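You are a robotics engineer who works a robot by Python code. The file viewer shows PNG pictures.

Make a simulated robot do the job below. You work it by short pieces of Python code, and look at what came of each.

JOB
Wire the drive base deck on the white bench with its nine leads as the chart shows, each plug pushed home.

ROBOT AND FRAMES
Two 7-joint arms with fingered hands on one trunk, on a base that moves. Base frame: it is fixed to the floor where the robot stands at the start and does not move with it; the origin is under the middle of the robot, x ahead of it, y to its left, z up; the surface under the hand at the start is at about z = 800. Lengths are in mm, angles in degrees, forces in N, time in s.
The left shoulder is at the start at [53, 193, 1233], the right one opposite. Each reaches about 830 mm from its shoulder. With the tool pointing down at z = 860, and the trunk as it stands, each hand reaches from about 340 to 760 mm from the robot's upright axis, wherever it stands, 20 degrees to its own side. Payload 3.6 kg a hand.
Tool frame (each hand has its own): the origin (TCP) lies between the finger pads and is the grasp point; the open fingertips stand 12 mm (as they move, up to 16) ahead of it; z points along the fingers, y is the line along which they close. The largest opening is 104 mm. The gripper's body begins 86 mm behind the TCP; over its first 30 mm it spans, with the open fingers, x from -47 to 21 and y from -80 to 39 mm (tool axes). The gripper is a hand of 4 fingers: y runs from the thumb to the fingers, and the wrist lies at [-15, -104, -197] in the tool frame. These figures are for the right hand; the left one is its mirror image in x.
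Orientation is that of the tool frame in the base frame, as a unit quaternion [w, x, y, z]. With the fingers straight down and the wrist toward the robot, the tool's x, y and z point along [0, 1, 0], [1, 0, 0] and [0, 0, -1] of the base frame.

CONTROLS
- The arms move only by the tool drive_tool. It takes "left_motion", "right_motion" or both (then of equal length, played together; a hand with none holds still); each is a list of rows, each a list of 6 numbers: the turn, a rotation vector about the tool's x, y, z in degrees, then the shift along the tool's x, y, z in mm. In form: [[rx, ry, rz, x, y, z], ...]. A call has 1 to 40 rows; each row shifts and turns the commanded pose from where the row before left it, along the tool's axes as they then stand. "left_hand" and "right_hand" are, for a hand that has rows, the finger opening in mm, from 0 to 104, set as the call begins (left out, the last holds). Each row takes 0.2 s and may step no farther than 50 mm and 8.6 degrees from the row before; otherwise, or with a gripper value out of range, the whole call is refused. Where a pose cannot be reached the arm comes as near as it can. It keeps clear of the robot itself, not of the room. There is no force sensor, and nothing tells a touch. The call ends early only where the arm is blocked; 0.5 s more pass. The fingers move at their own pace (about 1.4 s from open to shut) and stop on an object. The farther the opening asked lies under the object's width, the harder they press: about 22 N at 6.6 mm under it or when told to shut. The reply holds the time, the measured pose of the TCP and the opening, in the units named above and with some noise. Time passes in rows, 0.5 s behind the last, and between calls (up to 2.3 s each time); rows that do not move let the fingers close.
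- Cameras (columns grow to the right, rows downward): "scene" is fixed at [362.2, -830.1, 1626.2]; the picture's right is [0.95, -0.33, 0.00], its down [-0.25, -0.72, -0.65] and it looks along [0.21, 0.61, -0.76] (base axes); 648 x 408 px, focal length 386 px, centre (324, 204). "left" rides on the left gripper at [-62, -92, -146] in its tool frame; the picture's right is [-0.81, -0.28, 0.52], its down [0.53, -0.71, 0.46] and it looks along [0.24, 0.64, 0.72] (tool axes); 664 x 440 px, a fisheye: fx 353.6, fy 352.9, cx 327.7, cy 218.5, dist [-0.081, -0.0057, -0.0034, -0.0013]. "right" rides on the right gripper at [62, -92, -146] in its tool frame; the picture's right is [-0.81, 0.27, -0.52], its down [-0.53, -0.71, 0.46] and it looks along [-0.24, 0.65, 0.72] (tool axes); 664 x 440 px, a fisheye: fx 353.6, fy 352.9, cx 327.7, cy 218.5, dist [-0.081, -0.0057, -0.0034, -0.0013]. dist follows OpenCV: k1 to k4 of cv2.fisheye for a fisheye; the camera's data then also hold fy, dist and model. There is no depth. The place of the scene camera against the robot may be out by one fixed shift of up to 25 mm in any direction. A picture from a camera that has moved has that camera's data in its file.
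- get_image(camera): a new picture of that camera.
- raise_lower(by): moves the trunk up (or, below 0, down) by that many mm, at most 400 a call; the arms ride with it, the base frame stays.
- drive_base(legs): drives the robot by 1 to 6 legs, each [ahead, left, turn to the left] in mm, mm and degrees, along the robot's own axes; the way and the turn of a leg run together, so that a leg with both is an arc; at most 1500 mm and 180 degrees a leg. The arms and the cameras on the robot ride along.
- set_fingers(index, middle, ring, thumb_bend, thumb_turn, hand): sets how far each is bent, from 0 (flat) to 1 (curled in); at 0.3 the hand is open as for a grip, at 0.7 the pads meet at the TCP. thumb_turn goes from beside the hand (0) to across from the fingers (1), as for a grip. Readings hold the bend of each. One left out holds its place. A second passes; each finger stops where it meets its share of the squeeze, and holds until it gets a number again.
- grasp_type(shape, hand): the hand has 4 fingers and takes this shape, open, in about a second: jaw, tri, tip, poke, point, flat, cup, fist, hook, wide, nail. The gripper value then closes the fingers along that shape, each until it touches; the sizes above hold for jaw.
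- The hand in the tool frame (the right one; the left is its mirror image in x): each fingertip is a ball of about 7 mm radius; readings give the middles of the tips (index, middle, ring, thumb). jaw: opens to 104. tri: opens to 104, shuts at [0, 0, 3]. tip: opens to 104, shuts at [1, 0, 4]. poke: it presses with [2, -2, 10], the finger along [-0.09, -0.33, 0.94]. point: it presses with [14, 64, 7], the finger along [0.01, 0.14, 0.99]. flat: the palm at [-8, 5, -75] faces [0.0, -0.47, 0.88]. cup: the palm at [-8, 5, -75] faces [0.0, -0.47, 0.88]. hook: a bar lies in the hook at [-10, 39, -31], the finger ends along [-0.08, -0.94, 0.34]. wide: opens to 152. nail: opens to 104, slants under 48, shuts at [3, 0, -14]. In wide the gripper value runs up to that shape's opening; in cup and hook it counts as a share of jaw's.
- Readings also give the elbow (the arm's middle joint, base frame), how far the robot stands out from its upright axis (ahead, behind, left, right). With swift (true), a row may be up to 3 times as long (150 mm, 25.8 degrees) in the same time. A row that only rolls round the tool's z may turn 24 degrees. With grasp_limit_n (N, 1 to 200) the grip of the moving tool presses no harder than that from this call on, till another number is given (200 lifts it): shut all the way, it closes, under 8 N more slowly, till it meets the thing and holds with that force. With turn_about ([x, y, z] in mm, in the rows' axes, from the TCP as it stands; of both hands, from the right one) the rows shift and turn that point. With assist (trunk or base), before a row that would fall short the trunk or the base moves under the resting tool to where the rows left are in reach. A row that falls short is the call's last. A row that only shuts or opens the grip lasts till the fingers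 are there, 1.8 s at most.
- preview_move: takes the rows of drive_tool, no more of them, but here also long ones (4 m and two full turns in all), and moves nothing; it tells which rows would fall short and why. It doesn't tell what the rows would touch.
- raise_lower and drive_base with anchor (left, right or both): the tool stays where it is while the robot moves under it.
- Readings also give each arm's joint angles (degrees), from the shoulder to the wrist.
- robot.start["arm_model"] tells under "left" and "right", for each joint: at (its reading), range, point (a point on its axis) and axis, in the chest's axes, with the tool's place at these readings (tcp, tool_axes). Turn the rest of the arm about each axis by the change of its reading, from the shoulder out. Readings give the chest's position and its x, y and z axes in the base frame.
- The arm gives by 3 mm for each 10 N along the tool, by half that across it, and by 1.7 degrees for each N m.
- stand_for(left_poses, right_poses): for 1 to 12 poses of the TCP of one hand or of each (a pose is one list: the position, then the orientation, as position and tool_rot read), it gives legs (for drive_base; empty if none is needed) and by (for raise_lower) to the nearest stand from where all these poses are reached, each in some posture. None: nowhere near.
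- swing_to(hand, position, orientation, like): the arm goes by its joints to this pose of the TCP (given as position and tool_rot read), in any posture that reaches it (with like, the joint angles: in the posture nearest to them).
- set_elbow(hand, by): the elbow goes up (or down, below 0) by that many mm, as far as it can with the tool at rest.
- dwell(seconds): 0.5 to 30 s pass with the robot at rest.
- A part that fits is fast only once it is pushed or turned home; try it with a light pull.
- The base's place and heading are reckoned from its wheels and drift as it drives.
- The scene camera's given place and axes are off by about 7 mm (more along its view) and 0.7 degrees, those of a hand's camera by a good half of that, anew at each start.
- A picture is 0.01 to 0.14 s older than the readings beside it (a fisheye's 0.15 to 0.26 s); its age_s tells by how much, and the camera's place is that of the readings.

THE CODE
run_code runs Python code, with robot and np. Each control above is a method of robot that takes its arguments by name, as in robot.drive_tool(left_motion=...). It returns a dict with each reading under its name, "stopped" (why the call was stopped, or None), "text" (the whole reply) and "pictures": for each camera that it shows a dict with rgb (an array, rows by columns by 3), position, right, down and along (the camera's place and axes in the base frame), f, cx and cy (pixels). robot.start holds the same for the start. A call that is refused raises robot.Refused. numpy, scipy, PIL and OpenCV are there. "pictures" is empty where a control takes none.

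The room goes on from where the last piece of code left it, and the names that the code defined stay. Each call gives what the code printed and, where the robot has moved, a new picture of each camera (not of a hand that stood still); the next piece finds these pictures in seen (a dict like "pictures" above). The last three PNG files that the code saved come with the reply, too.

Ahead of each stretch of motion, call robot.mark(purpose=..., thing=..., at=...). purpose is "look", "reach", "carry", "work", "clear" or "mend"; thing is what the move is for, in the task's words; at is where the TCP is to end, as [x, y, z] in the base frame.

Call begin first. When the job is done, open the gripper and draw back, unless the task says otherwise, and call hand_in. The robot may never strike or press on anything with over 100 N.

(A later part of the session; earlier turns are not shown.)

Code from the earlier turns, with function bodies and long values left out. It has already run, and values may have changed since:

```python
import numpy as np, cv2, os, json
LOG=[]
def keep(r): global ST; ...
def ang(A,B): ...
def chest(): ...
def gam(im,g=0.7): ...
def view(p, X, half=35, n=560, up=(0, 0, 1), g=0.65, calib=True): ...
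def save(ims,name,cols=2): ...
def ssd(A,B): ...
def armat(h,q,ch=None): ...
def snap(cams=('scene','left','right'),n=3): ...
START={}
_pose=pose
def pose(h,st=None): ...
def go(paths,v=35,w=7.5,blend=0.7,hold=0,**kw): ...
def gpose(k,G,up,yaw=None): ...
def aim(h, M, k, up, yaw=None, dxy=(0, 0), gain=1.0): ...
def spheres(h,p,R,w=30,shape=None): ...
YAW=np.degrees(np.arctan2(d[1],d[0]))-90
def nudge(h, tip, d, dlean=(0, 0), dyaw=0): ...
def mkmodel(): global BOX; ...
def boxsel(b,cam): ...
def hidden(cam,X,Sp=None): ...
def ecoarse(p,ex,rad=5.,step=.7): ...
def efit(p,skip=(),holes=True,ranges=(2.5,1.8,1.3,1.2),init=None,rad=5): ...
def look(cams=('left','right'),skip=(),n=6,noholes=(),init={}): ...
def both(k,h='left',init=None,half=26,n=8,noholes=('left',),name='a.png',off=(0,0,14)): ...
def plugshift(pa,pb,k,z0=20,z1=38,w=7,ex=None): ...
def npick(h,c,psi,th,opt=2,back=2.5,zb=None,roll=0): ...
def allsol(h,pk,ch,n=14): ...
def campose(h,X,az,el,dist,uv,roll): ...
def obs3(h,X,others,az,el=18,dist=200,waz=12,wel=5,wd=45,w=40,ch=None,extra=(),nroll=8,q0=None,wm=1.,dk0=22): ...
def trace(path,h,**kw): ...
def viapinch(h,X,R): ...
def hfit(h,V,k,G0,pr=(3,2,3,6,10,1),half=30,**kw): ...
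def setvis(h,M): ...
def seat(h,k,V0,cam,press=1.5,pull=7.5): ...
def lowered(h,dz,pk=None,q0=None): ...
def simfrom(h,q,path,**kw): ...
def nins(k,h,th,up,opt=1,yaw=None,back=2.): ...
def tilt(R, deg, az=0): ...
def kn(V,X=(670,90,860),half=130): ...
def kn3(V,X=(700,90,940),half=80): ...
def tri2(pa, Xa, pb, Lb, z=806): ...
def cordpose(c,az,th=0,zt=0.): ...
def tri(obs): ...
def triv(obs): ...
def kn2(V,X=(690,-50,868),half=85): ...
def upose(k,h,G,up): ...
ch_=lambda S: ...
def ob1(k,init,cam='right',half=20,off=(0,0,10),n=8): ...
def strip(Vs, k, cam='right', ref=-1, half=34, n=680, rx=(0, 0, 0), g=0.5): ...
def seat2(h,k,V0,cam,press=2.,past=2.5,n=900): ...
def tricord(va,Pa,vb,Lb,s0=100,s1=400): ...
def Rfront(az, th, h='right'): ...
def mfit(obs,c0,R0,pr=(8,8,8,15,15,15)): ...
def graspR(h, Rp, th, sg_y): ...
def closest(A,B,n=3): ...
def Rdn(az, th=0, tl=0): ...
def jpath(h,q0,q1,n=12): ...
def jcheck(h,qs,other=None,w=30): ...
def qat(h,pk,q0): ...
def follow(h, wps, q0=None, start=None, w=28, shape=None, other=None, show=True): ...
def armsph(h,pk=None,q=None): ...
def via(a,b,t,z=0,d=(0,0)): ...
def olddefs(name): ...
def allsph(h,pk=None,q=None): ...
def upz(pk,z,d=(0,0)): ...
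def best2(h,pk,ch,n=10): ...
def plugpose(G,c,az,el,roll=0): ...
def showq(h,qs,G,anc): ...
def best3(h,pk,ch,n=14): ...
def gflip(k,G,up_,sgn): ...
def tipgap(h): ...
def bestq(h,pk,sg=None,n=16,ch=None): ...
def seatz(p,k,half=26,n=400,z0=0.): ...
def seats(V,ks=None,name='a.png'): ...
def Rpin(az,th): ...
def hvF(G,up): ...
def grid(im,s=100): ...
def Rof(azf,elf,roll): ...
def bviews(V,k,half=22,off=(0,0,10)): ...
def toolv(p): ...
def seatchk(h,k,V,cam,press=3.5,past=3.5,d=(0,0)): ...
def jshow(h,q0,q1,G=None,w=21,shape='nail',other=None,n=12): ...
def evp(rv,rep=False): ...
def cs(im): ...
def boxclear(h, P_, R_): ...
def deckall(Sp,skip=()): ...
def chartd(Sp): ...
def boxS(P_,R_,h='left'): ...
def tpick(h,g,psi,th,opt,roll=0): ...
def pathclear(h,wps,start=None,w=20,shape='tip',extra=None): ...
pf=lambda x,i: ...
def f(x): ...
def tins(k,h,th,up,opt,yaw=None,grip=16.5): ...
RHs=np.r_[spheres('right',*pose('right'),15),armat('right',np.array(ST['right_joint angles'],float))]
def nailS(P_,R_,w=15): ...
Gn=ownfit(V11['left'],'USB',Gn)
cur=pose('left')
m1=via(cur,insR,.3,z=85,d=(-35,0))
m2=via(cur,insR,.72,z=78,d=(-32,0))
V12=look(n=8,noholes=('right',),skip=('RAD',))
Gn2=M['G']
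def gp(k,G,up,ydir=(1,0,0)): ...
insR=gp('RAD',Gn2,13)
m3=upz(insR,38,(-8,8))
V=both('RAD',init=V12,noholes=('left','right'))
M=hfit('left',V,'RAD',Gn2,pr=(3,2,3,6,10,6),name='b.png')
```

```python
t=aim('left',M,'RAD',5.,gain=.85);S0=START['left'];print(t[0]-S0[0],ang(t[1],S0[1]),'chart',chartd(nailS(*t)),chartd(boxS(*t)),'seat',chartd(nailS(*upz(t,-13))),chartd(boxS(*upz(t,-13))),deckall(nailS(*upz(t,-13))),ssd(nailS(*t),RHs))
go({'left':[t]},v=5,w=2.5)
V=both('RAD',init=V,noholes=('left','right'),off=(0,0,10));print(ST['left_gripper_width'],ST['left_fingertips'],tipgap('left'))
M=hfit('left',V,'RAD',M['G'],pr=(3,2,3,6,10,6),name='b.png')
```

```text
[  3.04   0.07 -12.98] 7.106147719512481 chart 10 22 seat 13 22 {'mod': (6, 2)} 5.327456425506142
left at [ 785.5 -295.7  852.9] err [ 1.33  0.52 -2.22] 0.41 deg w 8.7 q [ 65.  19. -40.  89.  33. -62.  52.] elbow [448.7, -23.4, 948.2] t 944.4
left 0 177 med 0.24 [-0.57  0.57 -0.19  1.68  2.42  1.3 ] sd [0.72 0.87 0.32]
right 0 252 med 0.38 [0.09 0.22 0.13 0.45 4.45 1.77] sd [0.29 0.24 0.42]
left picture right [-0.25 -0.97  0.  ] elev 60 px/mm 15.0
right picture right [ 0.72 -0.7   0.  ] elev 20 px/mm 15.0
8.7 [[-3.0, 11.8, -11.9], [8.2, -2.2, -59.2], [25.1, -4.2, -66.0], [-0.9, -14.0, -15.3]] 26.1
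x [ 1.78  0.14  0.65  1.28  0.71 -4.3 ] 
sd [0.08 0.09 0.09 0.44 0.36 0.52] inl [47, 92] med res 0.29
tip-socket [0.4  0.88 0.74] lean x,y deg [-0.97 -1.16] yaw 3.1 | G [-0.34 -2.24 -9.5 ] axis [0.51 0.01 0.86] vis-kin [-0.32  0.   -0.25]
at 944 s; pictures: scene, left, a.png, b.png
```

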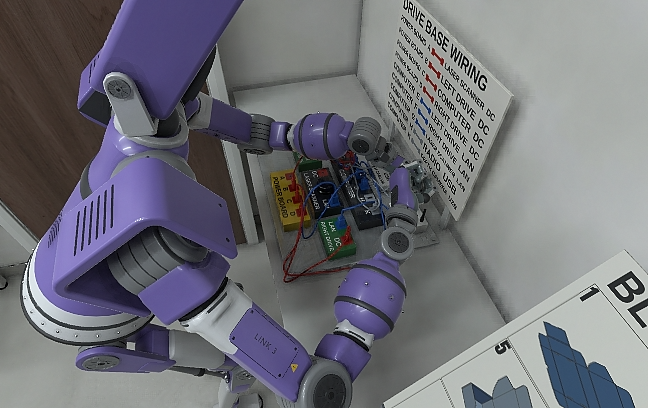

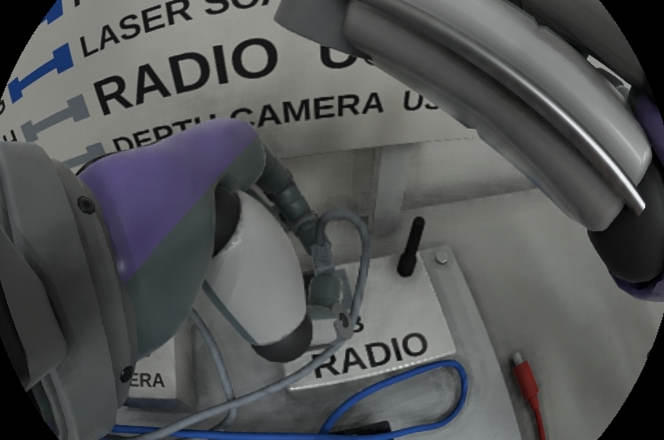

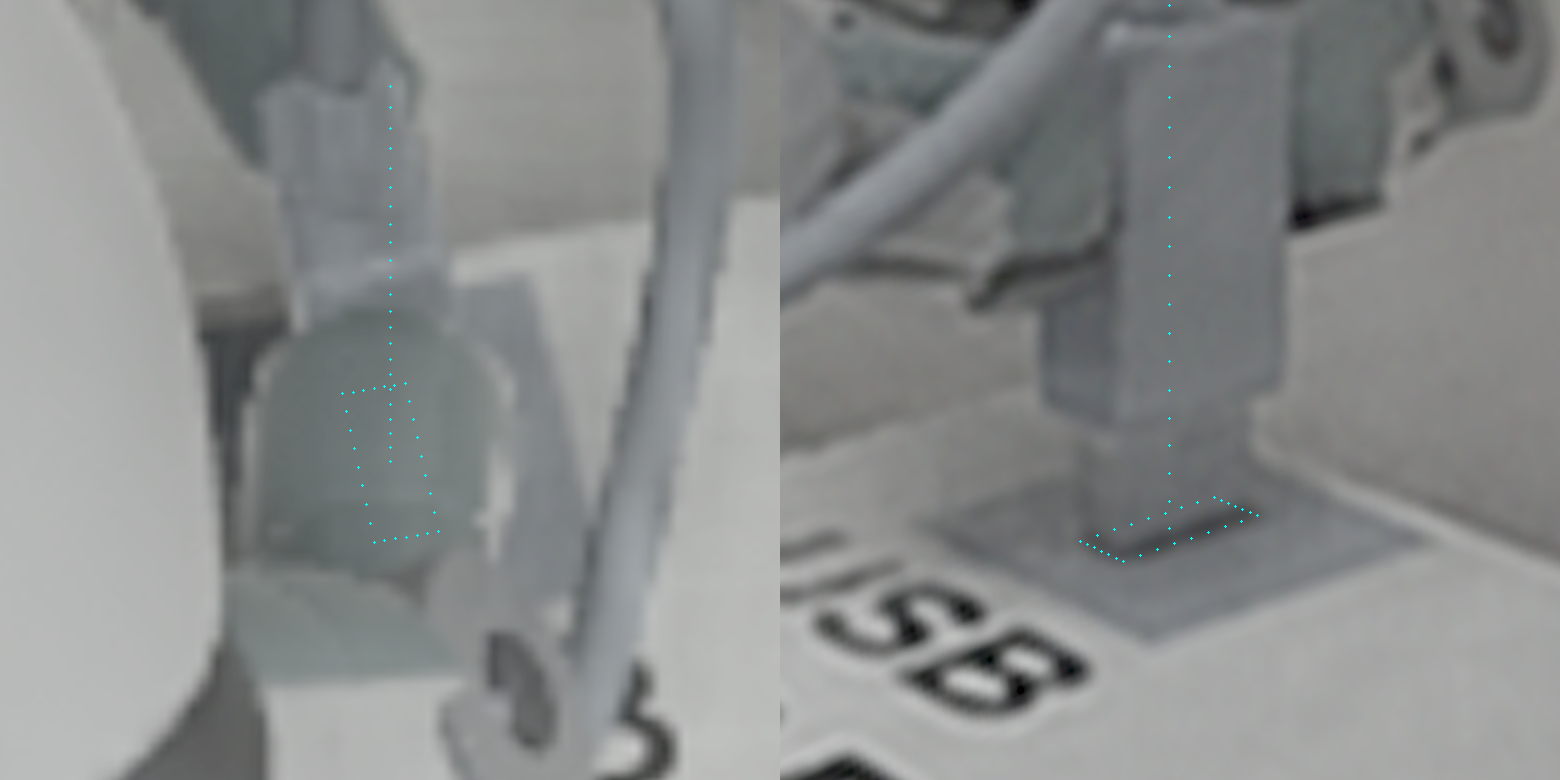

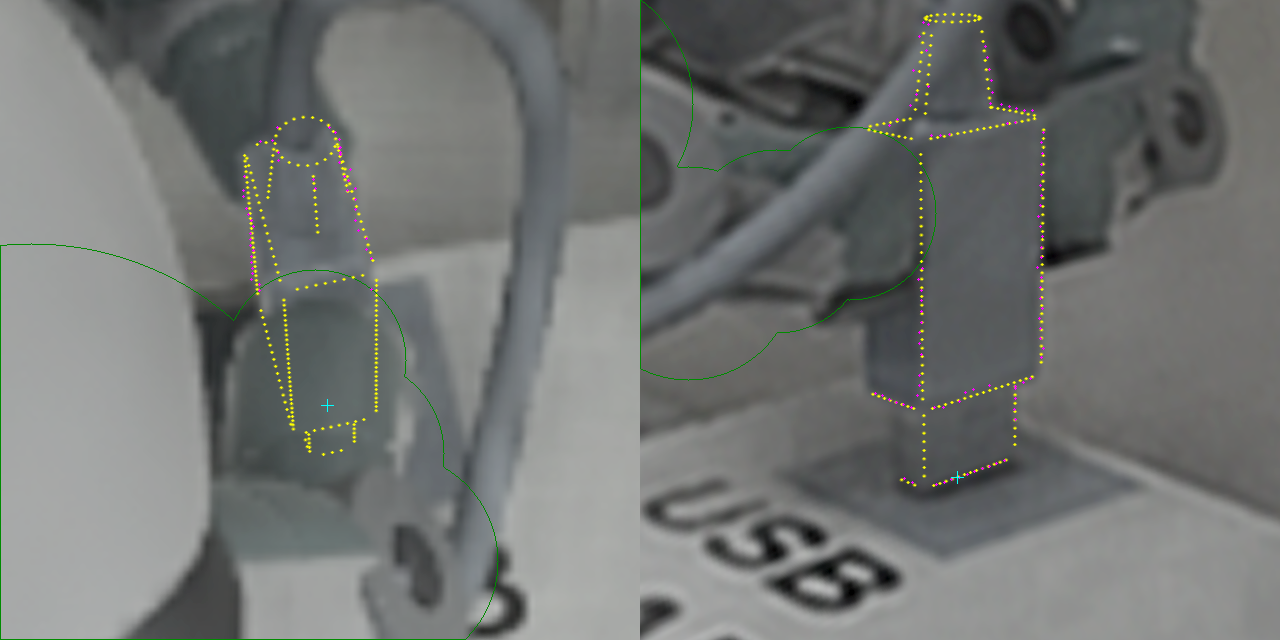

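```python
robot.mark(purpose='work',thing='grey plug into RADIO',at=(pose('left')[0]-[0,0,9]).round().tolist())
START['left']=_pose('left');t=nudge('left',M['tip'],(-.3,-.6,0),dlean=(.5,.6),dyaw=-2.3)
go({'left':[t,upz(t,-3.6)]},v=1.6,w=1.5,blend=.2)
V=both('RAD',init=V,noholes=('left','right'),off=(0,0,10));print(ST['left_gripper_width'],ST['left_fingertips'],tipgap('left'))
M=hfit('left',V,'RAD',M['G'],pr=(3,2,3,6,10,6),name='b.png')
```

```text
left at [ 785.5 -297.9  849.6] err [ 0.59 -1.36  0.32] 0.55 deg w 8.6 q [ 66.  19. -40.  88.  35. -60.  50.] elbow [451.5, -20.4, 950.9] t 945.9
left 0 188 med 0.22 [-0.79  0.39 -0.    1.08  3.18  1.08] sd [0.68 0.76 0.3 ]
right 0 241 med 0.42 [0.17 0.12 0.2  0.49 4.32 1.45] sd [0.32 0.24 0.44]
left picture right [-0.26 -0.96  0.  ] elev 59 px/mm 15.0
right picture right [ 0.72 -0.7   0.  ] elev 20 px/mm 15.0
8.6 [[-3.0, 11.8, -11.9], [8.2, -2.2, -59.2], [25.1, -4.2, -66.0], [-0.9, -14.0, -15.3]] 26.1
x [-0.31 -0.37  0.13  2.93 -1.3  -0.52] 
sd [0.07 0.09 0.07 0.38 0.31 0.49] inl [49, 94] med res 0.33
tip-socket [-0.07  0.73 -1.37] lean x,y deg [-3.49  0.45] yaw 1.6 | G [-0.4  -1.87 -9.83] axis [ 0.53 -0.04  0.85] vis-kin [-0.34  1.29  0.61]
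at 946 s; pictures: scene, a.png, b.png
```

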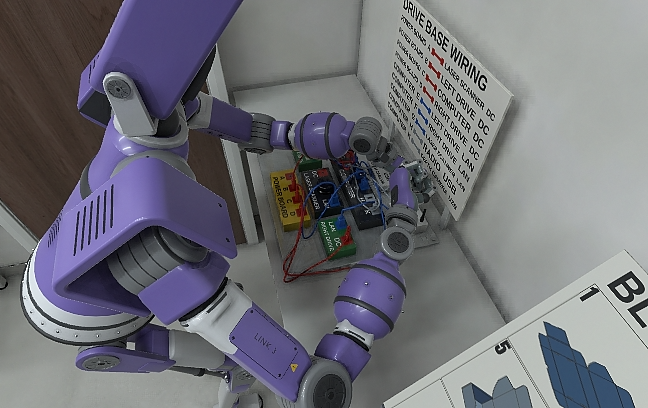

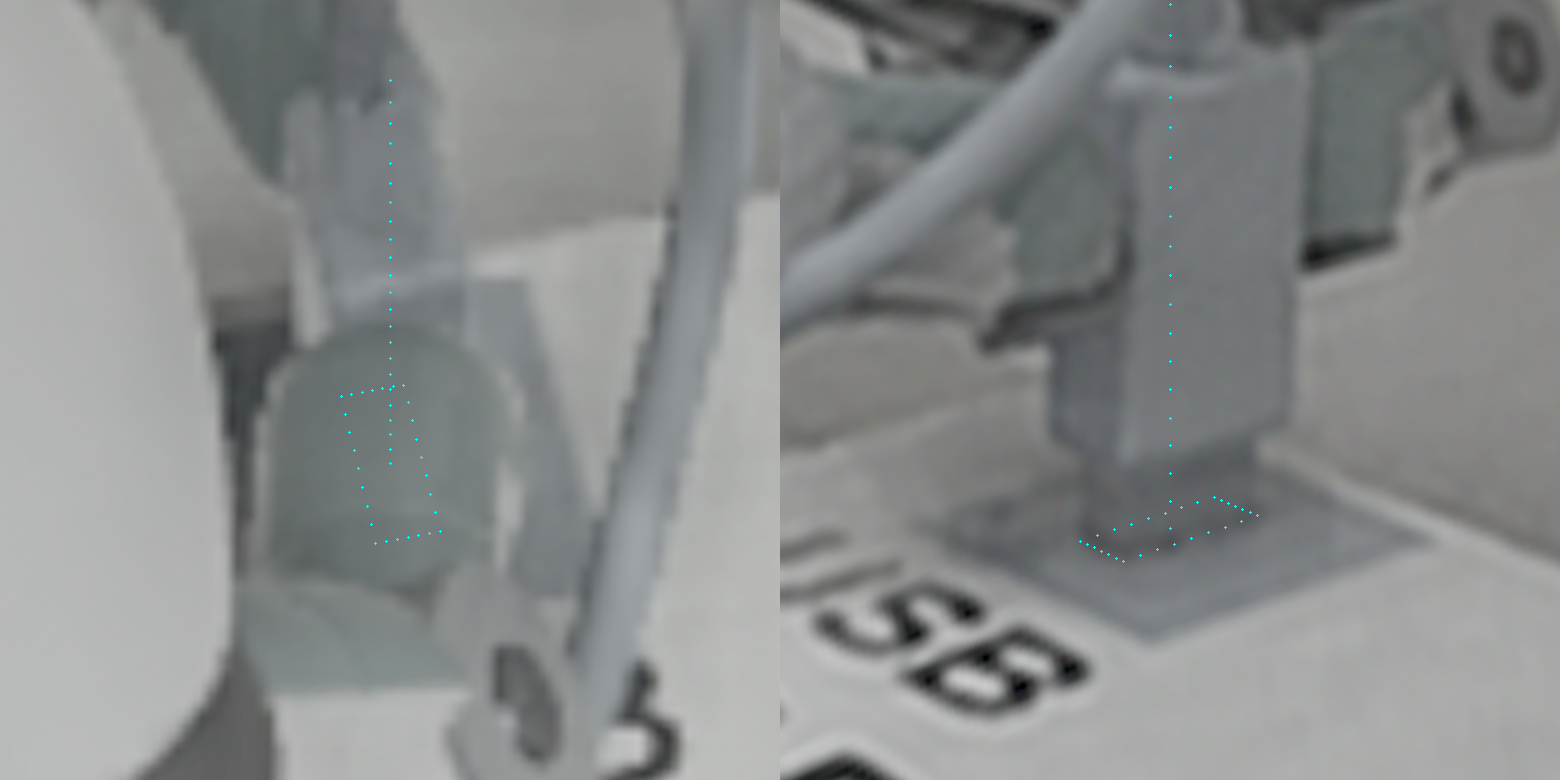

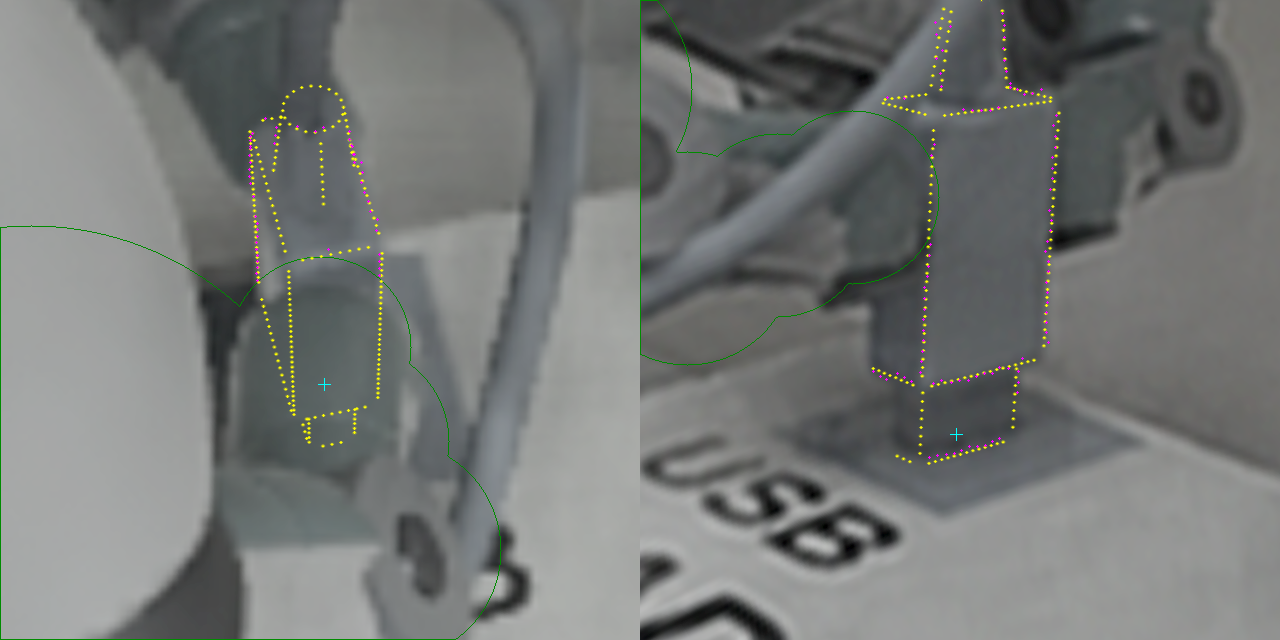

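```python
P_,R_=pose('left');go({'left':[(P_+[-1.3,.2,-1.5],R_),(P_+[-1.3,.2,-7.5],R_)]},v=1.8,blend=.2)
V=both('RAD',init=V,noholes=('left','right'),off=(0,0,10));print(ST['left_gripper_width'],ST['left_fingertips'],tipgap('left'))
x,im=seatz(V['right'],'RAD');print(x)
```

```text
left at [ 785.6 -296.6  848.1] err [ 1.99 -0.26  6.32] 0.61 deg w 9.0 q [ 66.  19. -40.  88.  35. -60.  49.] elbow [453.5, -18.4, 950.3] t 947.3
left 0 184 med 0.28 [-0.61  0.56 -0.07  1.9   2.48  1.03] sd [0.69 0.85 0.33]
right 0 237 med 0.37 [0.23 0.28 0.1  0.48 4.94 1.67] sd [0.29 0.24 0.48]
left picture right [-0.27 -0.96  0.  ] elev 59 px/mm 15.0
right picture right [ 0.72 -0.7   0.  ] elev 20 px/mm 15.0
9.0 [[-3.0, 11.8, -11.9], [8.2, -2.2, -59.2], [25.1, -4.2, -66.0], [-0.9, -14.0, -15.3]] 26.1
[-0.12  0.17  1.64]
at 947 s; pictures: scene, a.png
```

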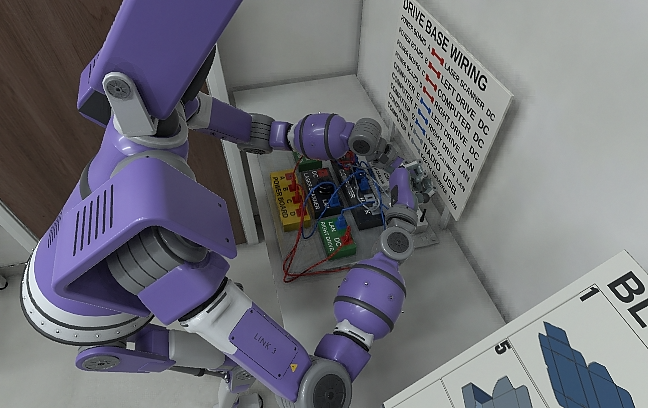

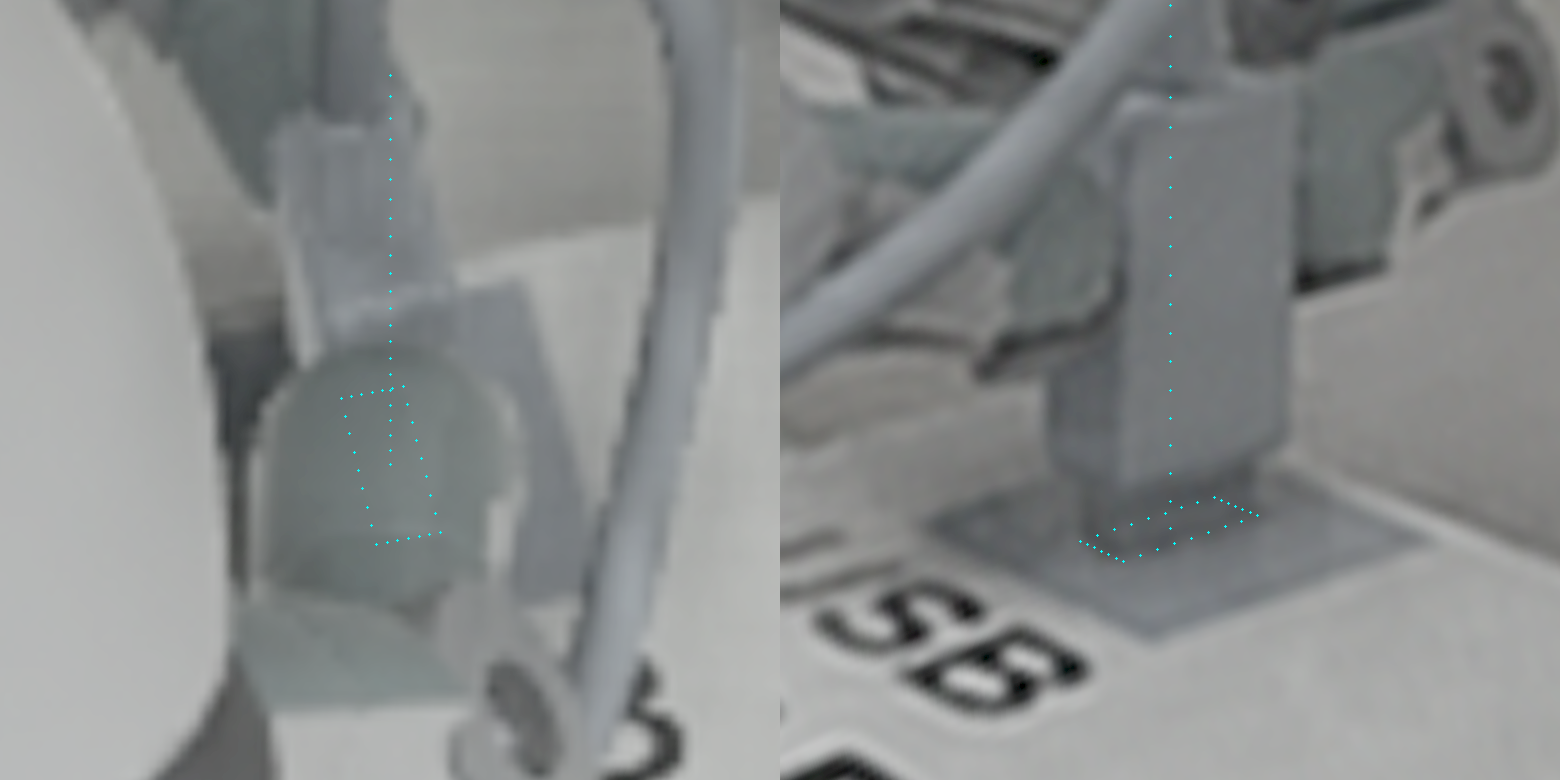

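```python
print(ST['right_position'],ST['right_joint angles'],ST['left_elbow'],chest()[0])
A=np.r_[nailS(*_pose('left')),armat('left',np.array(ST['left_joint angles'],float))];B=np.r_[spheres('right',*_pose('right'),15),armat('right',np.array(ST['right_joint angles'],float))]
D=np.linalg.norm(A[:,None,:3]-B[None,:,:3],axis=2)-A[:,None,3]-B[None,:,3];i,j=np.unravel_index(D.argmin(),D.shape);print(D.min(),A[i].round(),B[j].round(),i,j)
print(A[15:].round());print(deckall(A))
Vs=snap(('scene','right','left'),8)
save([view(Vs['scene'],[660,-200,930],260,950,g=.8),cv2.resize(gam(Vs['right']['rgb'],.6),(1433,950))[:,:950]],'a.png')
```

```text
[783.6, -321.0, 987.5] [58.9, 36.9, -46.7, 102.2, -29.0, 6.2, 4.4] [453.5, -18.4, 950.3] [ 229.5 -294.5 1183.8]
6.490927041035761 [ 690. -272. 1012.   23.] [ 705. -335. 1007.   35.] 16 9
[[ 683. -181. 1010.   55.]
 [ 690. -272. 1012.   23.]
 [ 467.   14.  977.   66.]
 [ 451.  -19.  951.   66.]
 [ 435.  -51.  924.   66.]
 [ 544.  -70.  957.   52.]
 [ 578.  -97.  970.   72.]
 [ 608. -121.  981.   74.]
 [ 638. -145.  992.   58.]
 [ 329.  -69. 1085.   58.]
 [ 390.  -44. 1018.   58.]]
{'mod': (12, 2)}
at 947 s; pictures: a.png
```

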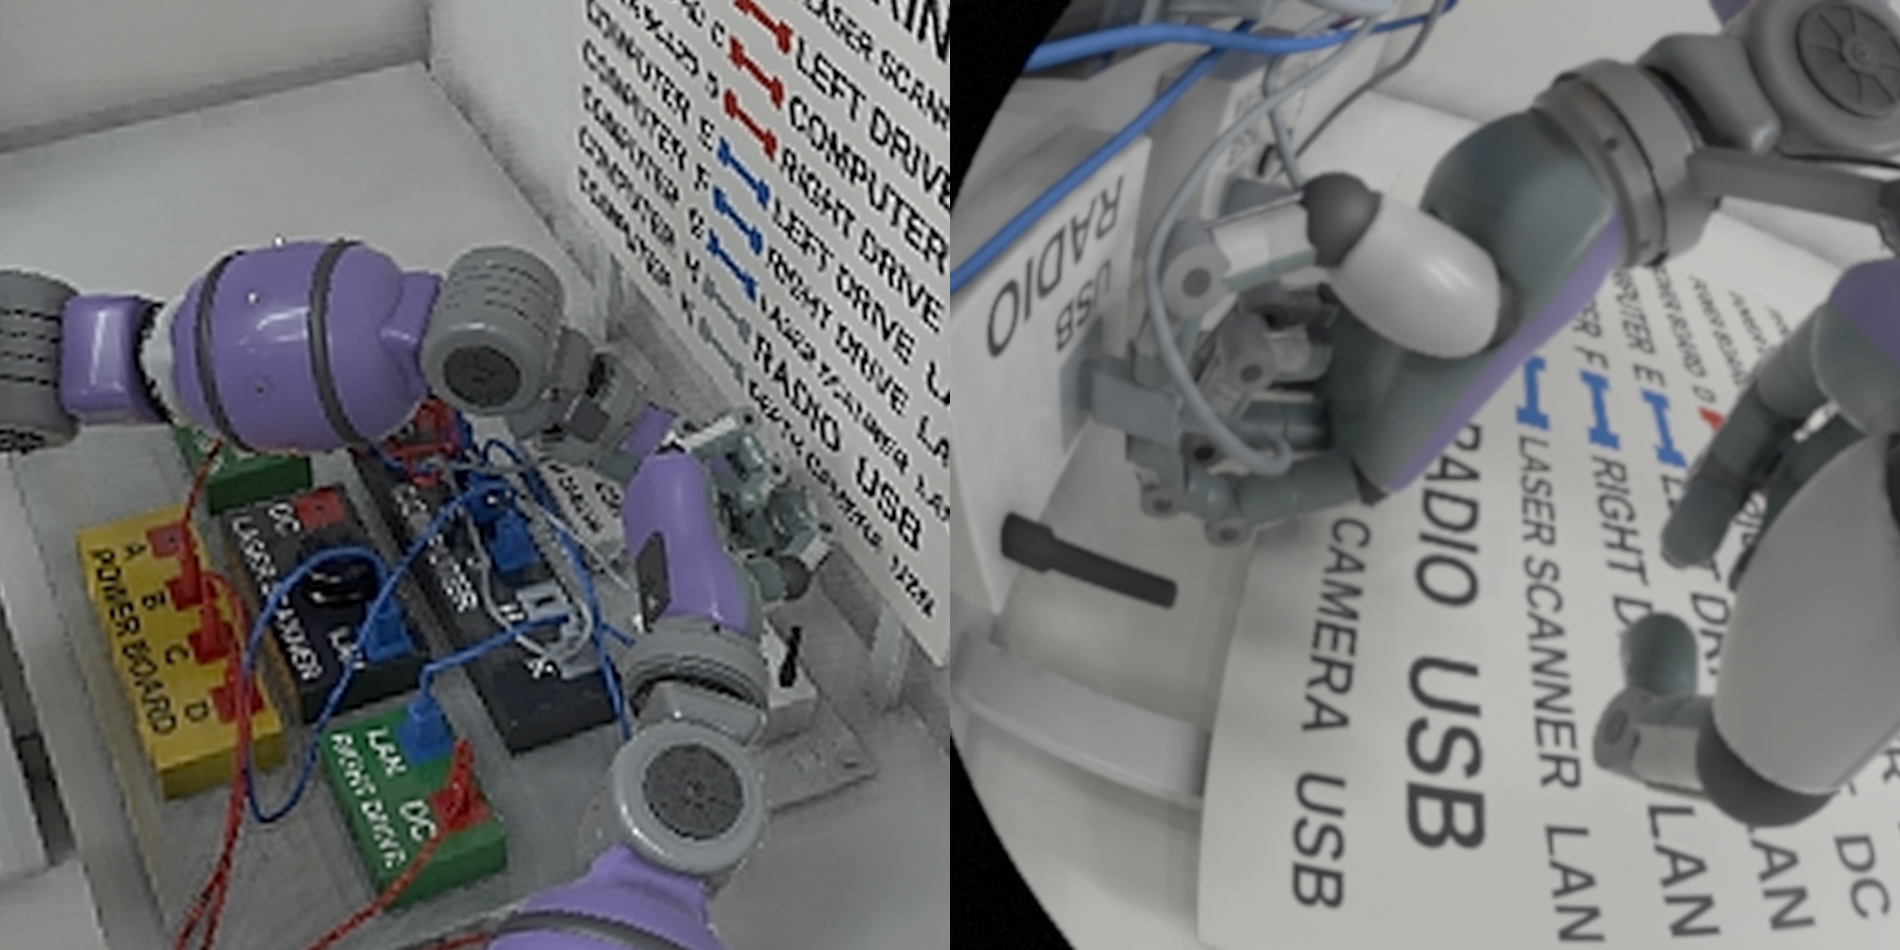

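```python
P_,R_=_pose('left');d=R_.T@[0,0,-2.]
print(robot.preview_move(left_motion=[[0,0,0,*map(float,d)]]*4)['text'])
print(robot.preview_move(left_motion=[[0,0,0,0,0,0]])['text'])
```

```text
every row is in reach
left fingertips at the last pose, as now bent (base frame): [[796.0, -294.0, 845.0], [783.0, -261.0, 879.0], [781.0, -243.0, 877.0], [770.0, -291.0, 846.0]]
every row is in reach
left fingertips at the last pose, as now bent (base frame): [[796.0, -294.0, 853.0], [783.0, -261.0, 887.0], [781.0, -243.0, 885.0], [770.0, -291.0, 854.0]]
at 947 s; pictures: scene
```

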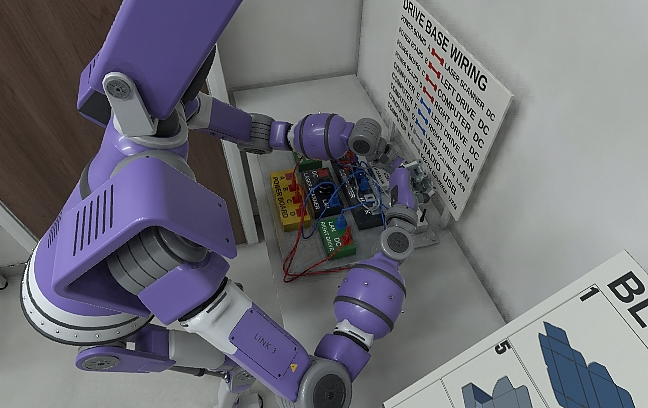

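```python
M=hfit('left',V,'RAD',M['G'],pr=(3,2,3,6,10,6),name='b.png')
for s in LOG[-6:]: print(s['t'],s['left_position'],s['left_tool_rot'] if 'left_tool_rot' in s else '',s['left_joint angles'])
```

```text
x [-0.62  0.26  0.04 -2.12  1.45 -0.78] 
sd [0.07 0.09 0.07 0.41 0.33 0.52] inl [53, 83] med res 0.27
tip-socket [ 0.47  0.72 -3.26] lean x,y deg [-1.27 -1.11] yaw 2.4 | G [ -0.7   -2.1  -10.39] axis [ 0.51 -0.    0.86] vis-kin [-0.48  0.5  -0.38]
936.1 [799.8, 128.8, 828.0] [-0.047, 0.89, 0.1, 0.442] [52.0, 54.2, -23.1, 66.7, 111.9, -40.8, -131.2]
940.0 [753.2, -178.0, 934.2] [0.149, 0.835, 0.53, -0.006] [67.3, 42.7, -37.2, 108.3, 51.1, -60.0, 22.0]
942.9 [781.7, -297.8, 865.1] [0.207, 0.707, 0.649, -0.188] [65.5, 21.2, -39.8, 90.8, 38.7, -57.7, 45.9]
944.4 [785.5, -295.7, 852.9] [0.188, 0.67, 0.692, -0.193] [65.3, 18.9, -39.7, 89.4, 33.2, -61.5, 52.5]
945.9 [785.5, -297.9, 849.6] [0.183, 0.683, 0.68, -0.194] [65.9, 19.0, -40.1, 88.1, 35.3, -60.5, 49.6]
947.3 [785.6, -296.6, 848.1] [0.187, 0.683, 0.68, -0.193] [65.5, 19.1, -40.1, 88.0, 35.1, -59.7, 49.4]
at 947 s; pictures: b.png
```

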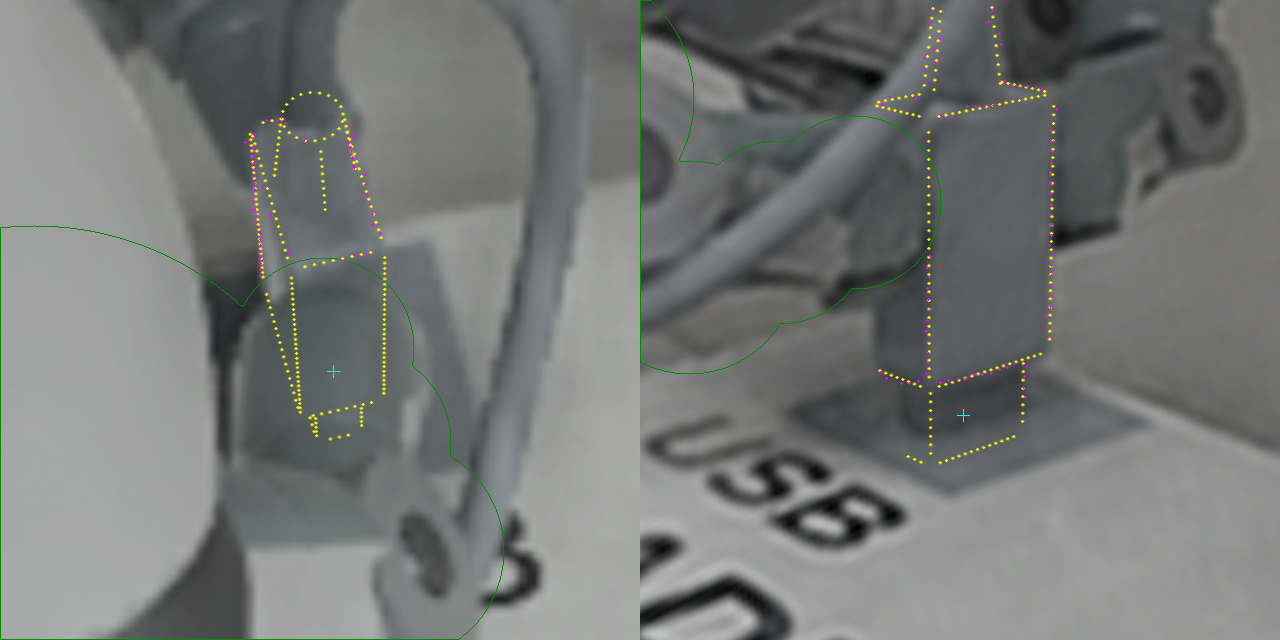

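```python
tipc=M['tip']-[0,0,6]
t=nudge('left',tipc,(-.7,-1.1,2.5),dlean=(.6,.5),dyaw=-2.6)
go({'left':[t,upz(t,-3.5)]},v=1.5,w=1.2,blend=.2)
V=both('RAD',init=V,noholes=('left','right'),off=(0,0,10));print(ST['left_gripper_width'],ST['left_fingertips'],tipgap('left'))
M=hfit('left',V,'RAD',M['G'],pr=(3,2,3,6,10,6),name='b.png')
```

```text
left at [ 785.3 -298.8  845.5] err [ 2.73 -1.22  4.76] 0.44 deg w 9.6 q [ 66.  19. -41.  87.  37. -59.  46.] elbow [454.5, -16.7, 952.2] t 948.6
left 0 195 med 0.27 [-0.56  0.24  0.03 -0.43  1.9   0.94] sd [0.61 0.67 0.29]
right 0 223 med 0.32 [0.3  0.2  0.17 0.8  4.87 1.02] sd [0.31 0.24 0.45]
left picture right [-0.27 -0.96  0.  ] elev 58 px/mm 15.0
right picture right [ 0.72 -0.7   0.  ] elev 20 px/mm 15.0
9.6 [[-3.0, 11.8, -11.9], [8.2, -2.2, -59.2], [25.1, -4.2, -66.0], [-0.9, -14.0, -15.3]] 26.1
x [-0.54  0.34 -0.18 -0.52 -1.73 -1.6 ] 
sd [0.07 0.08 0.07 0.38 0.29 0.47] inl [52, 82] med res 0.25
tip-socket [-0.17  0.15 -3.89] lean x,y deg [0.2  1.36] yaw 1.6 | G [ -1.13  -2.45 -10.76] axis [0.53 0.   0.85] vis-kin [-1.06  1.44  1.02]
at 949 s; pictures: scene, a.png, b.png
```

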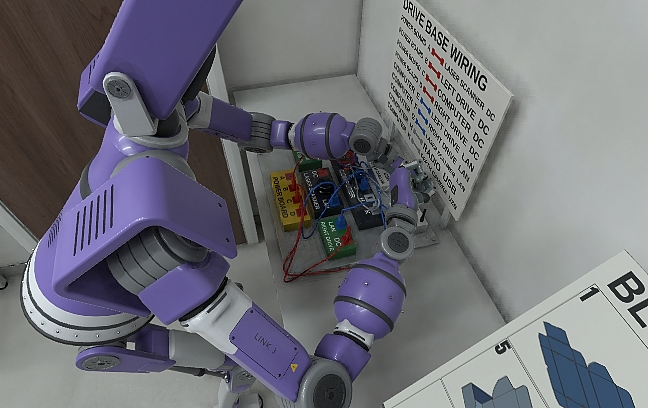

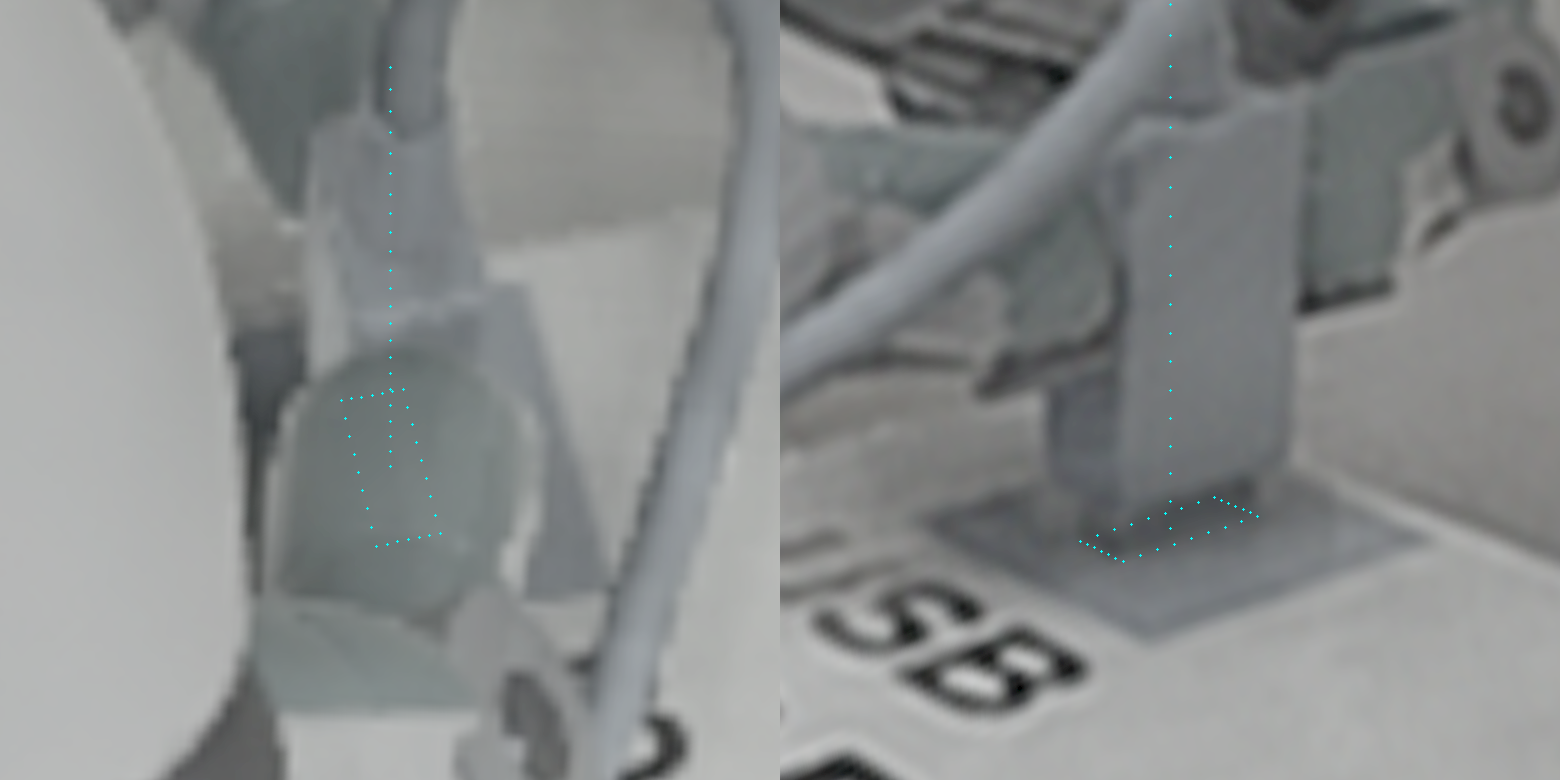

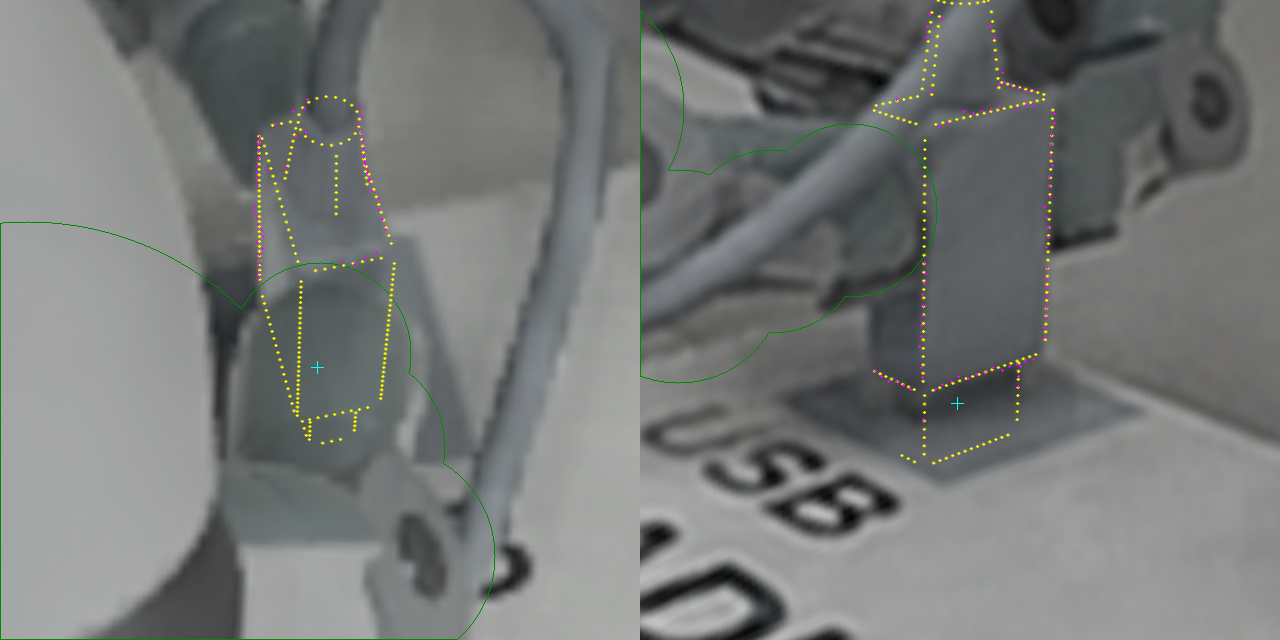

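```python
P_,R_=pose('left');go({'left':[(P_+[-.4,.3,-4.2],R_)]},v=1.4,hold=1)
V=both('RAD',init=V,noholes=('left','right'),off=(0,0,10));print(ST['left_gripper_width'],ST['left_fingertips'],tipgap('left'))
M=hfit('left',V,'RAD',M['G'],pr=(3,2,3,6,10,6),name='b.png')
```

```text
left at [ 784.5 -298.1  841. ] err [ 2.33 -0.82  4.46] 0.49 deg w 9.8 q [ 66.  19. -41.  87.  37. -58.  46.] elbow [453.0, -19.8, 949.6] t 950.1
left 0 198 med 0.26 [-0.45  0.03  0.1  -0.39  1.89  0.99] sd [0.39 0.67 0.22]
right 0 208 med 0.33 [0.2  0.36 0.19 0.83 4.96 1.72] sd [0.32 0.25 0.48]
left picture right [-0.27 -0.96  0.  ] elev 57 px/mm 15.0
right picture right [ 0.72 -0.7   0.  ] elev 20 px/mm 15.0
9.8 [[-3.0, 11.8, -11.9], [8.2, -2.2, -59.2], [25.1, -4.2, -66.0], [-1.9, -14.1, -15.3]] 26.1
x [-0.94 -0.4   0.17 -0.16 -0.43  0.32] 
sd [0.08 0.09 0.06 0.38 0.23 0.59] inl [55, 72] med res 0.25
tip-socket [ 0.22  0.69 -7.17] lean x,y deg [0.66 1.79] yaw 1.3 | G [ -1.48  -2.05 -11.65] axis [0.54 0.01 0.84] vis-kin [-0.38  0.98  1.3 ]
at 950 s; pictures: scene, left, a.png, b.png
```

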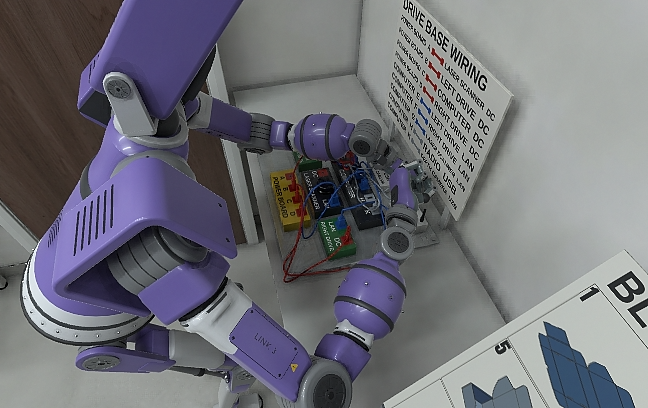

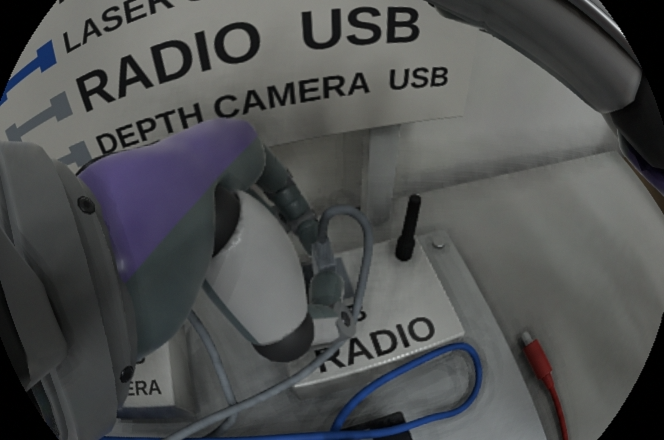

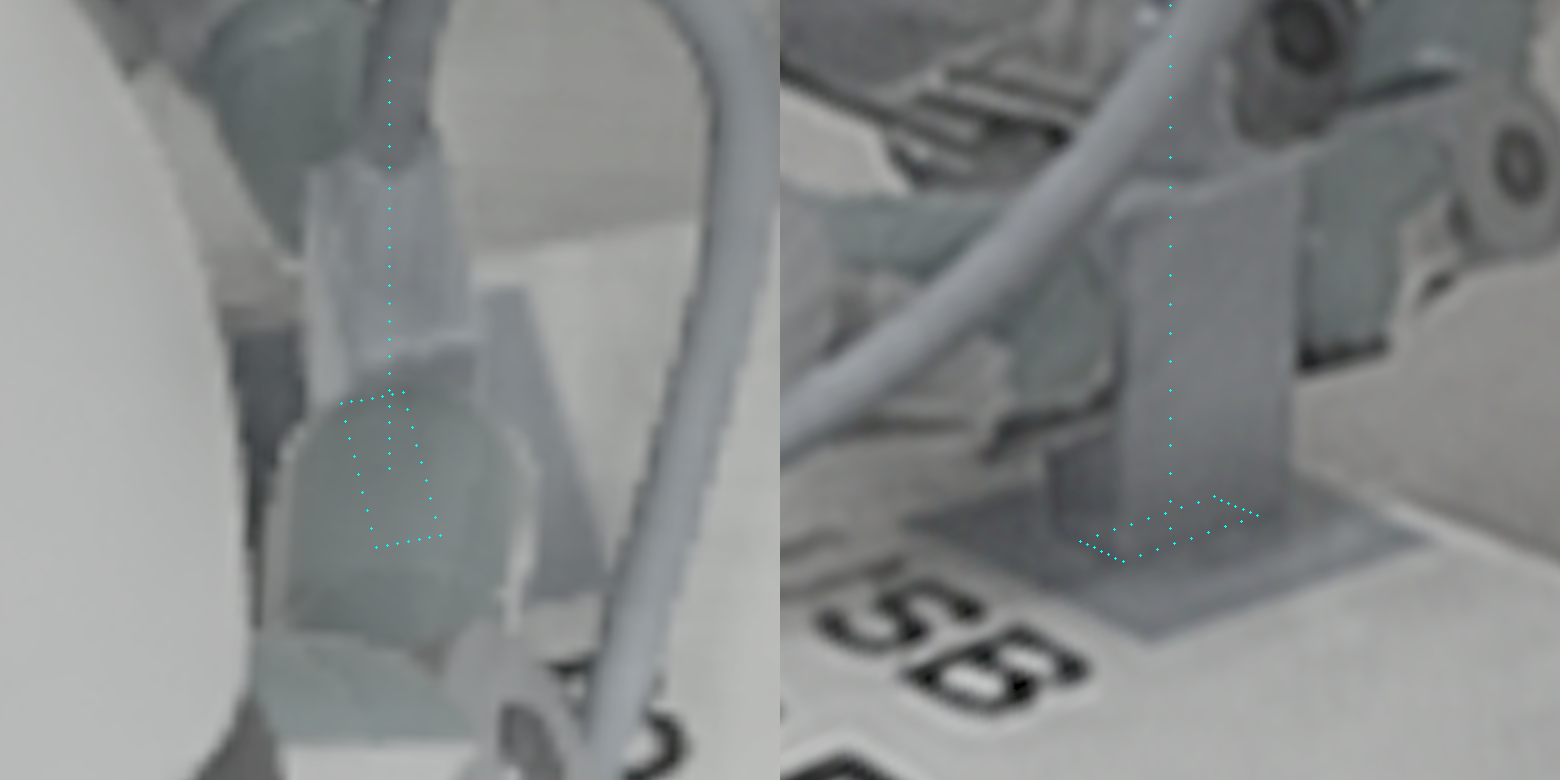

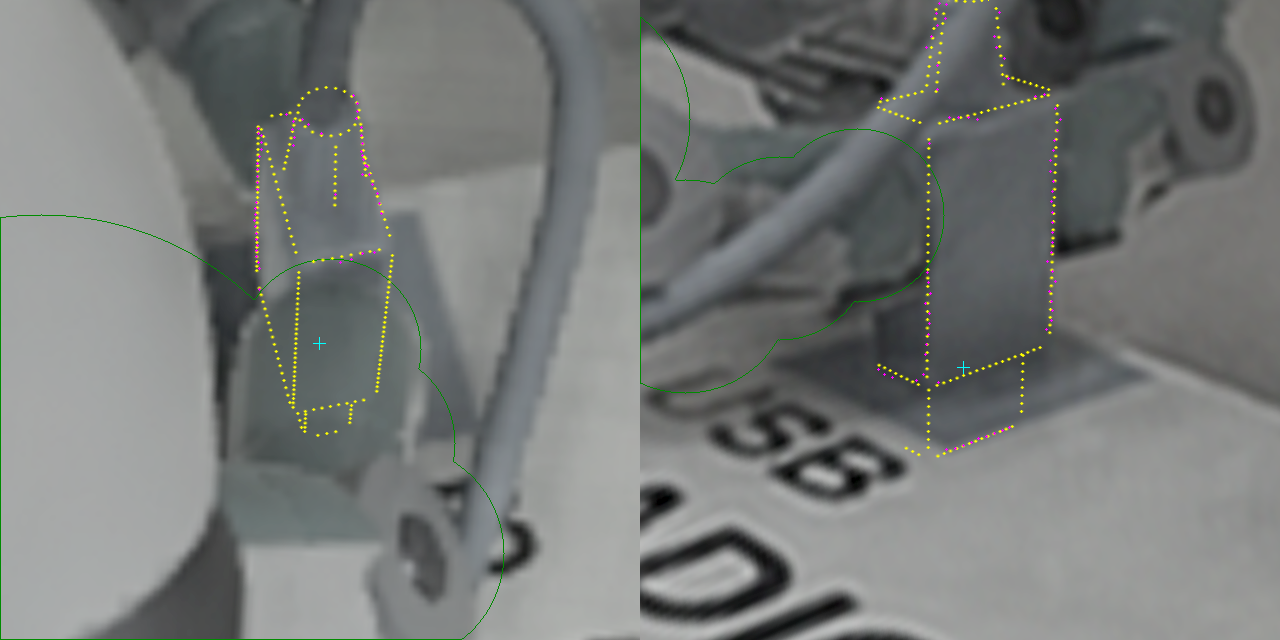

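```python
Va,Vb=seatchk('left','RAD',V,'right',press=2.5,past=2.5,d=(0,.4))
```

```text
left at [ 784.5 -298.   840.7] err [ 2.33 -1.12  6.66] 0.64 deg w 9.9 q [ 66.  19. -41.  87.  37. -58.  46.] elbow [453.1, -14.6, 951.7] t 951.2
right 0 209 med 0.36 [0.18 0.23 0.15 0.56 4.85 1.67] sd [0.32 0.25 0.47]
pressed [-0.12  0.15  1.64] [[-3.0, 11.8, -11.9], [8.2, -2.2, -59.2], [25.1, -4.2, -66.0], [-1.9, -14.1, -15.3]]
left at [ 784.6 -298.3  841.3] err [ 2.43 -1.42 -1.9 ] 0.56 deg w 9.1 q [ 66.  19. -41.  88.  36. -59.  46.] elbow [452.7, -19.4, 950.3] t 952.5
right 0 208 med 0.40 [0.26 0.25 0.21 0.8  4.58 1.35] sd [0.35 0.26 0.47]
pulled [-0.11  0.14  0.53] [[-3.0, 11.8, -11.9], [8.2, -2.2, -59.2], [25.1, -4.2, -66.0], [-1.7, -13.0, -15.3]]
at 953 s; pictures: scene, a.png
```

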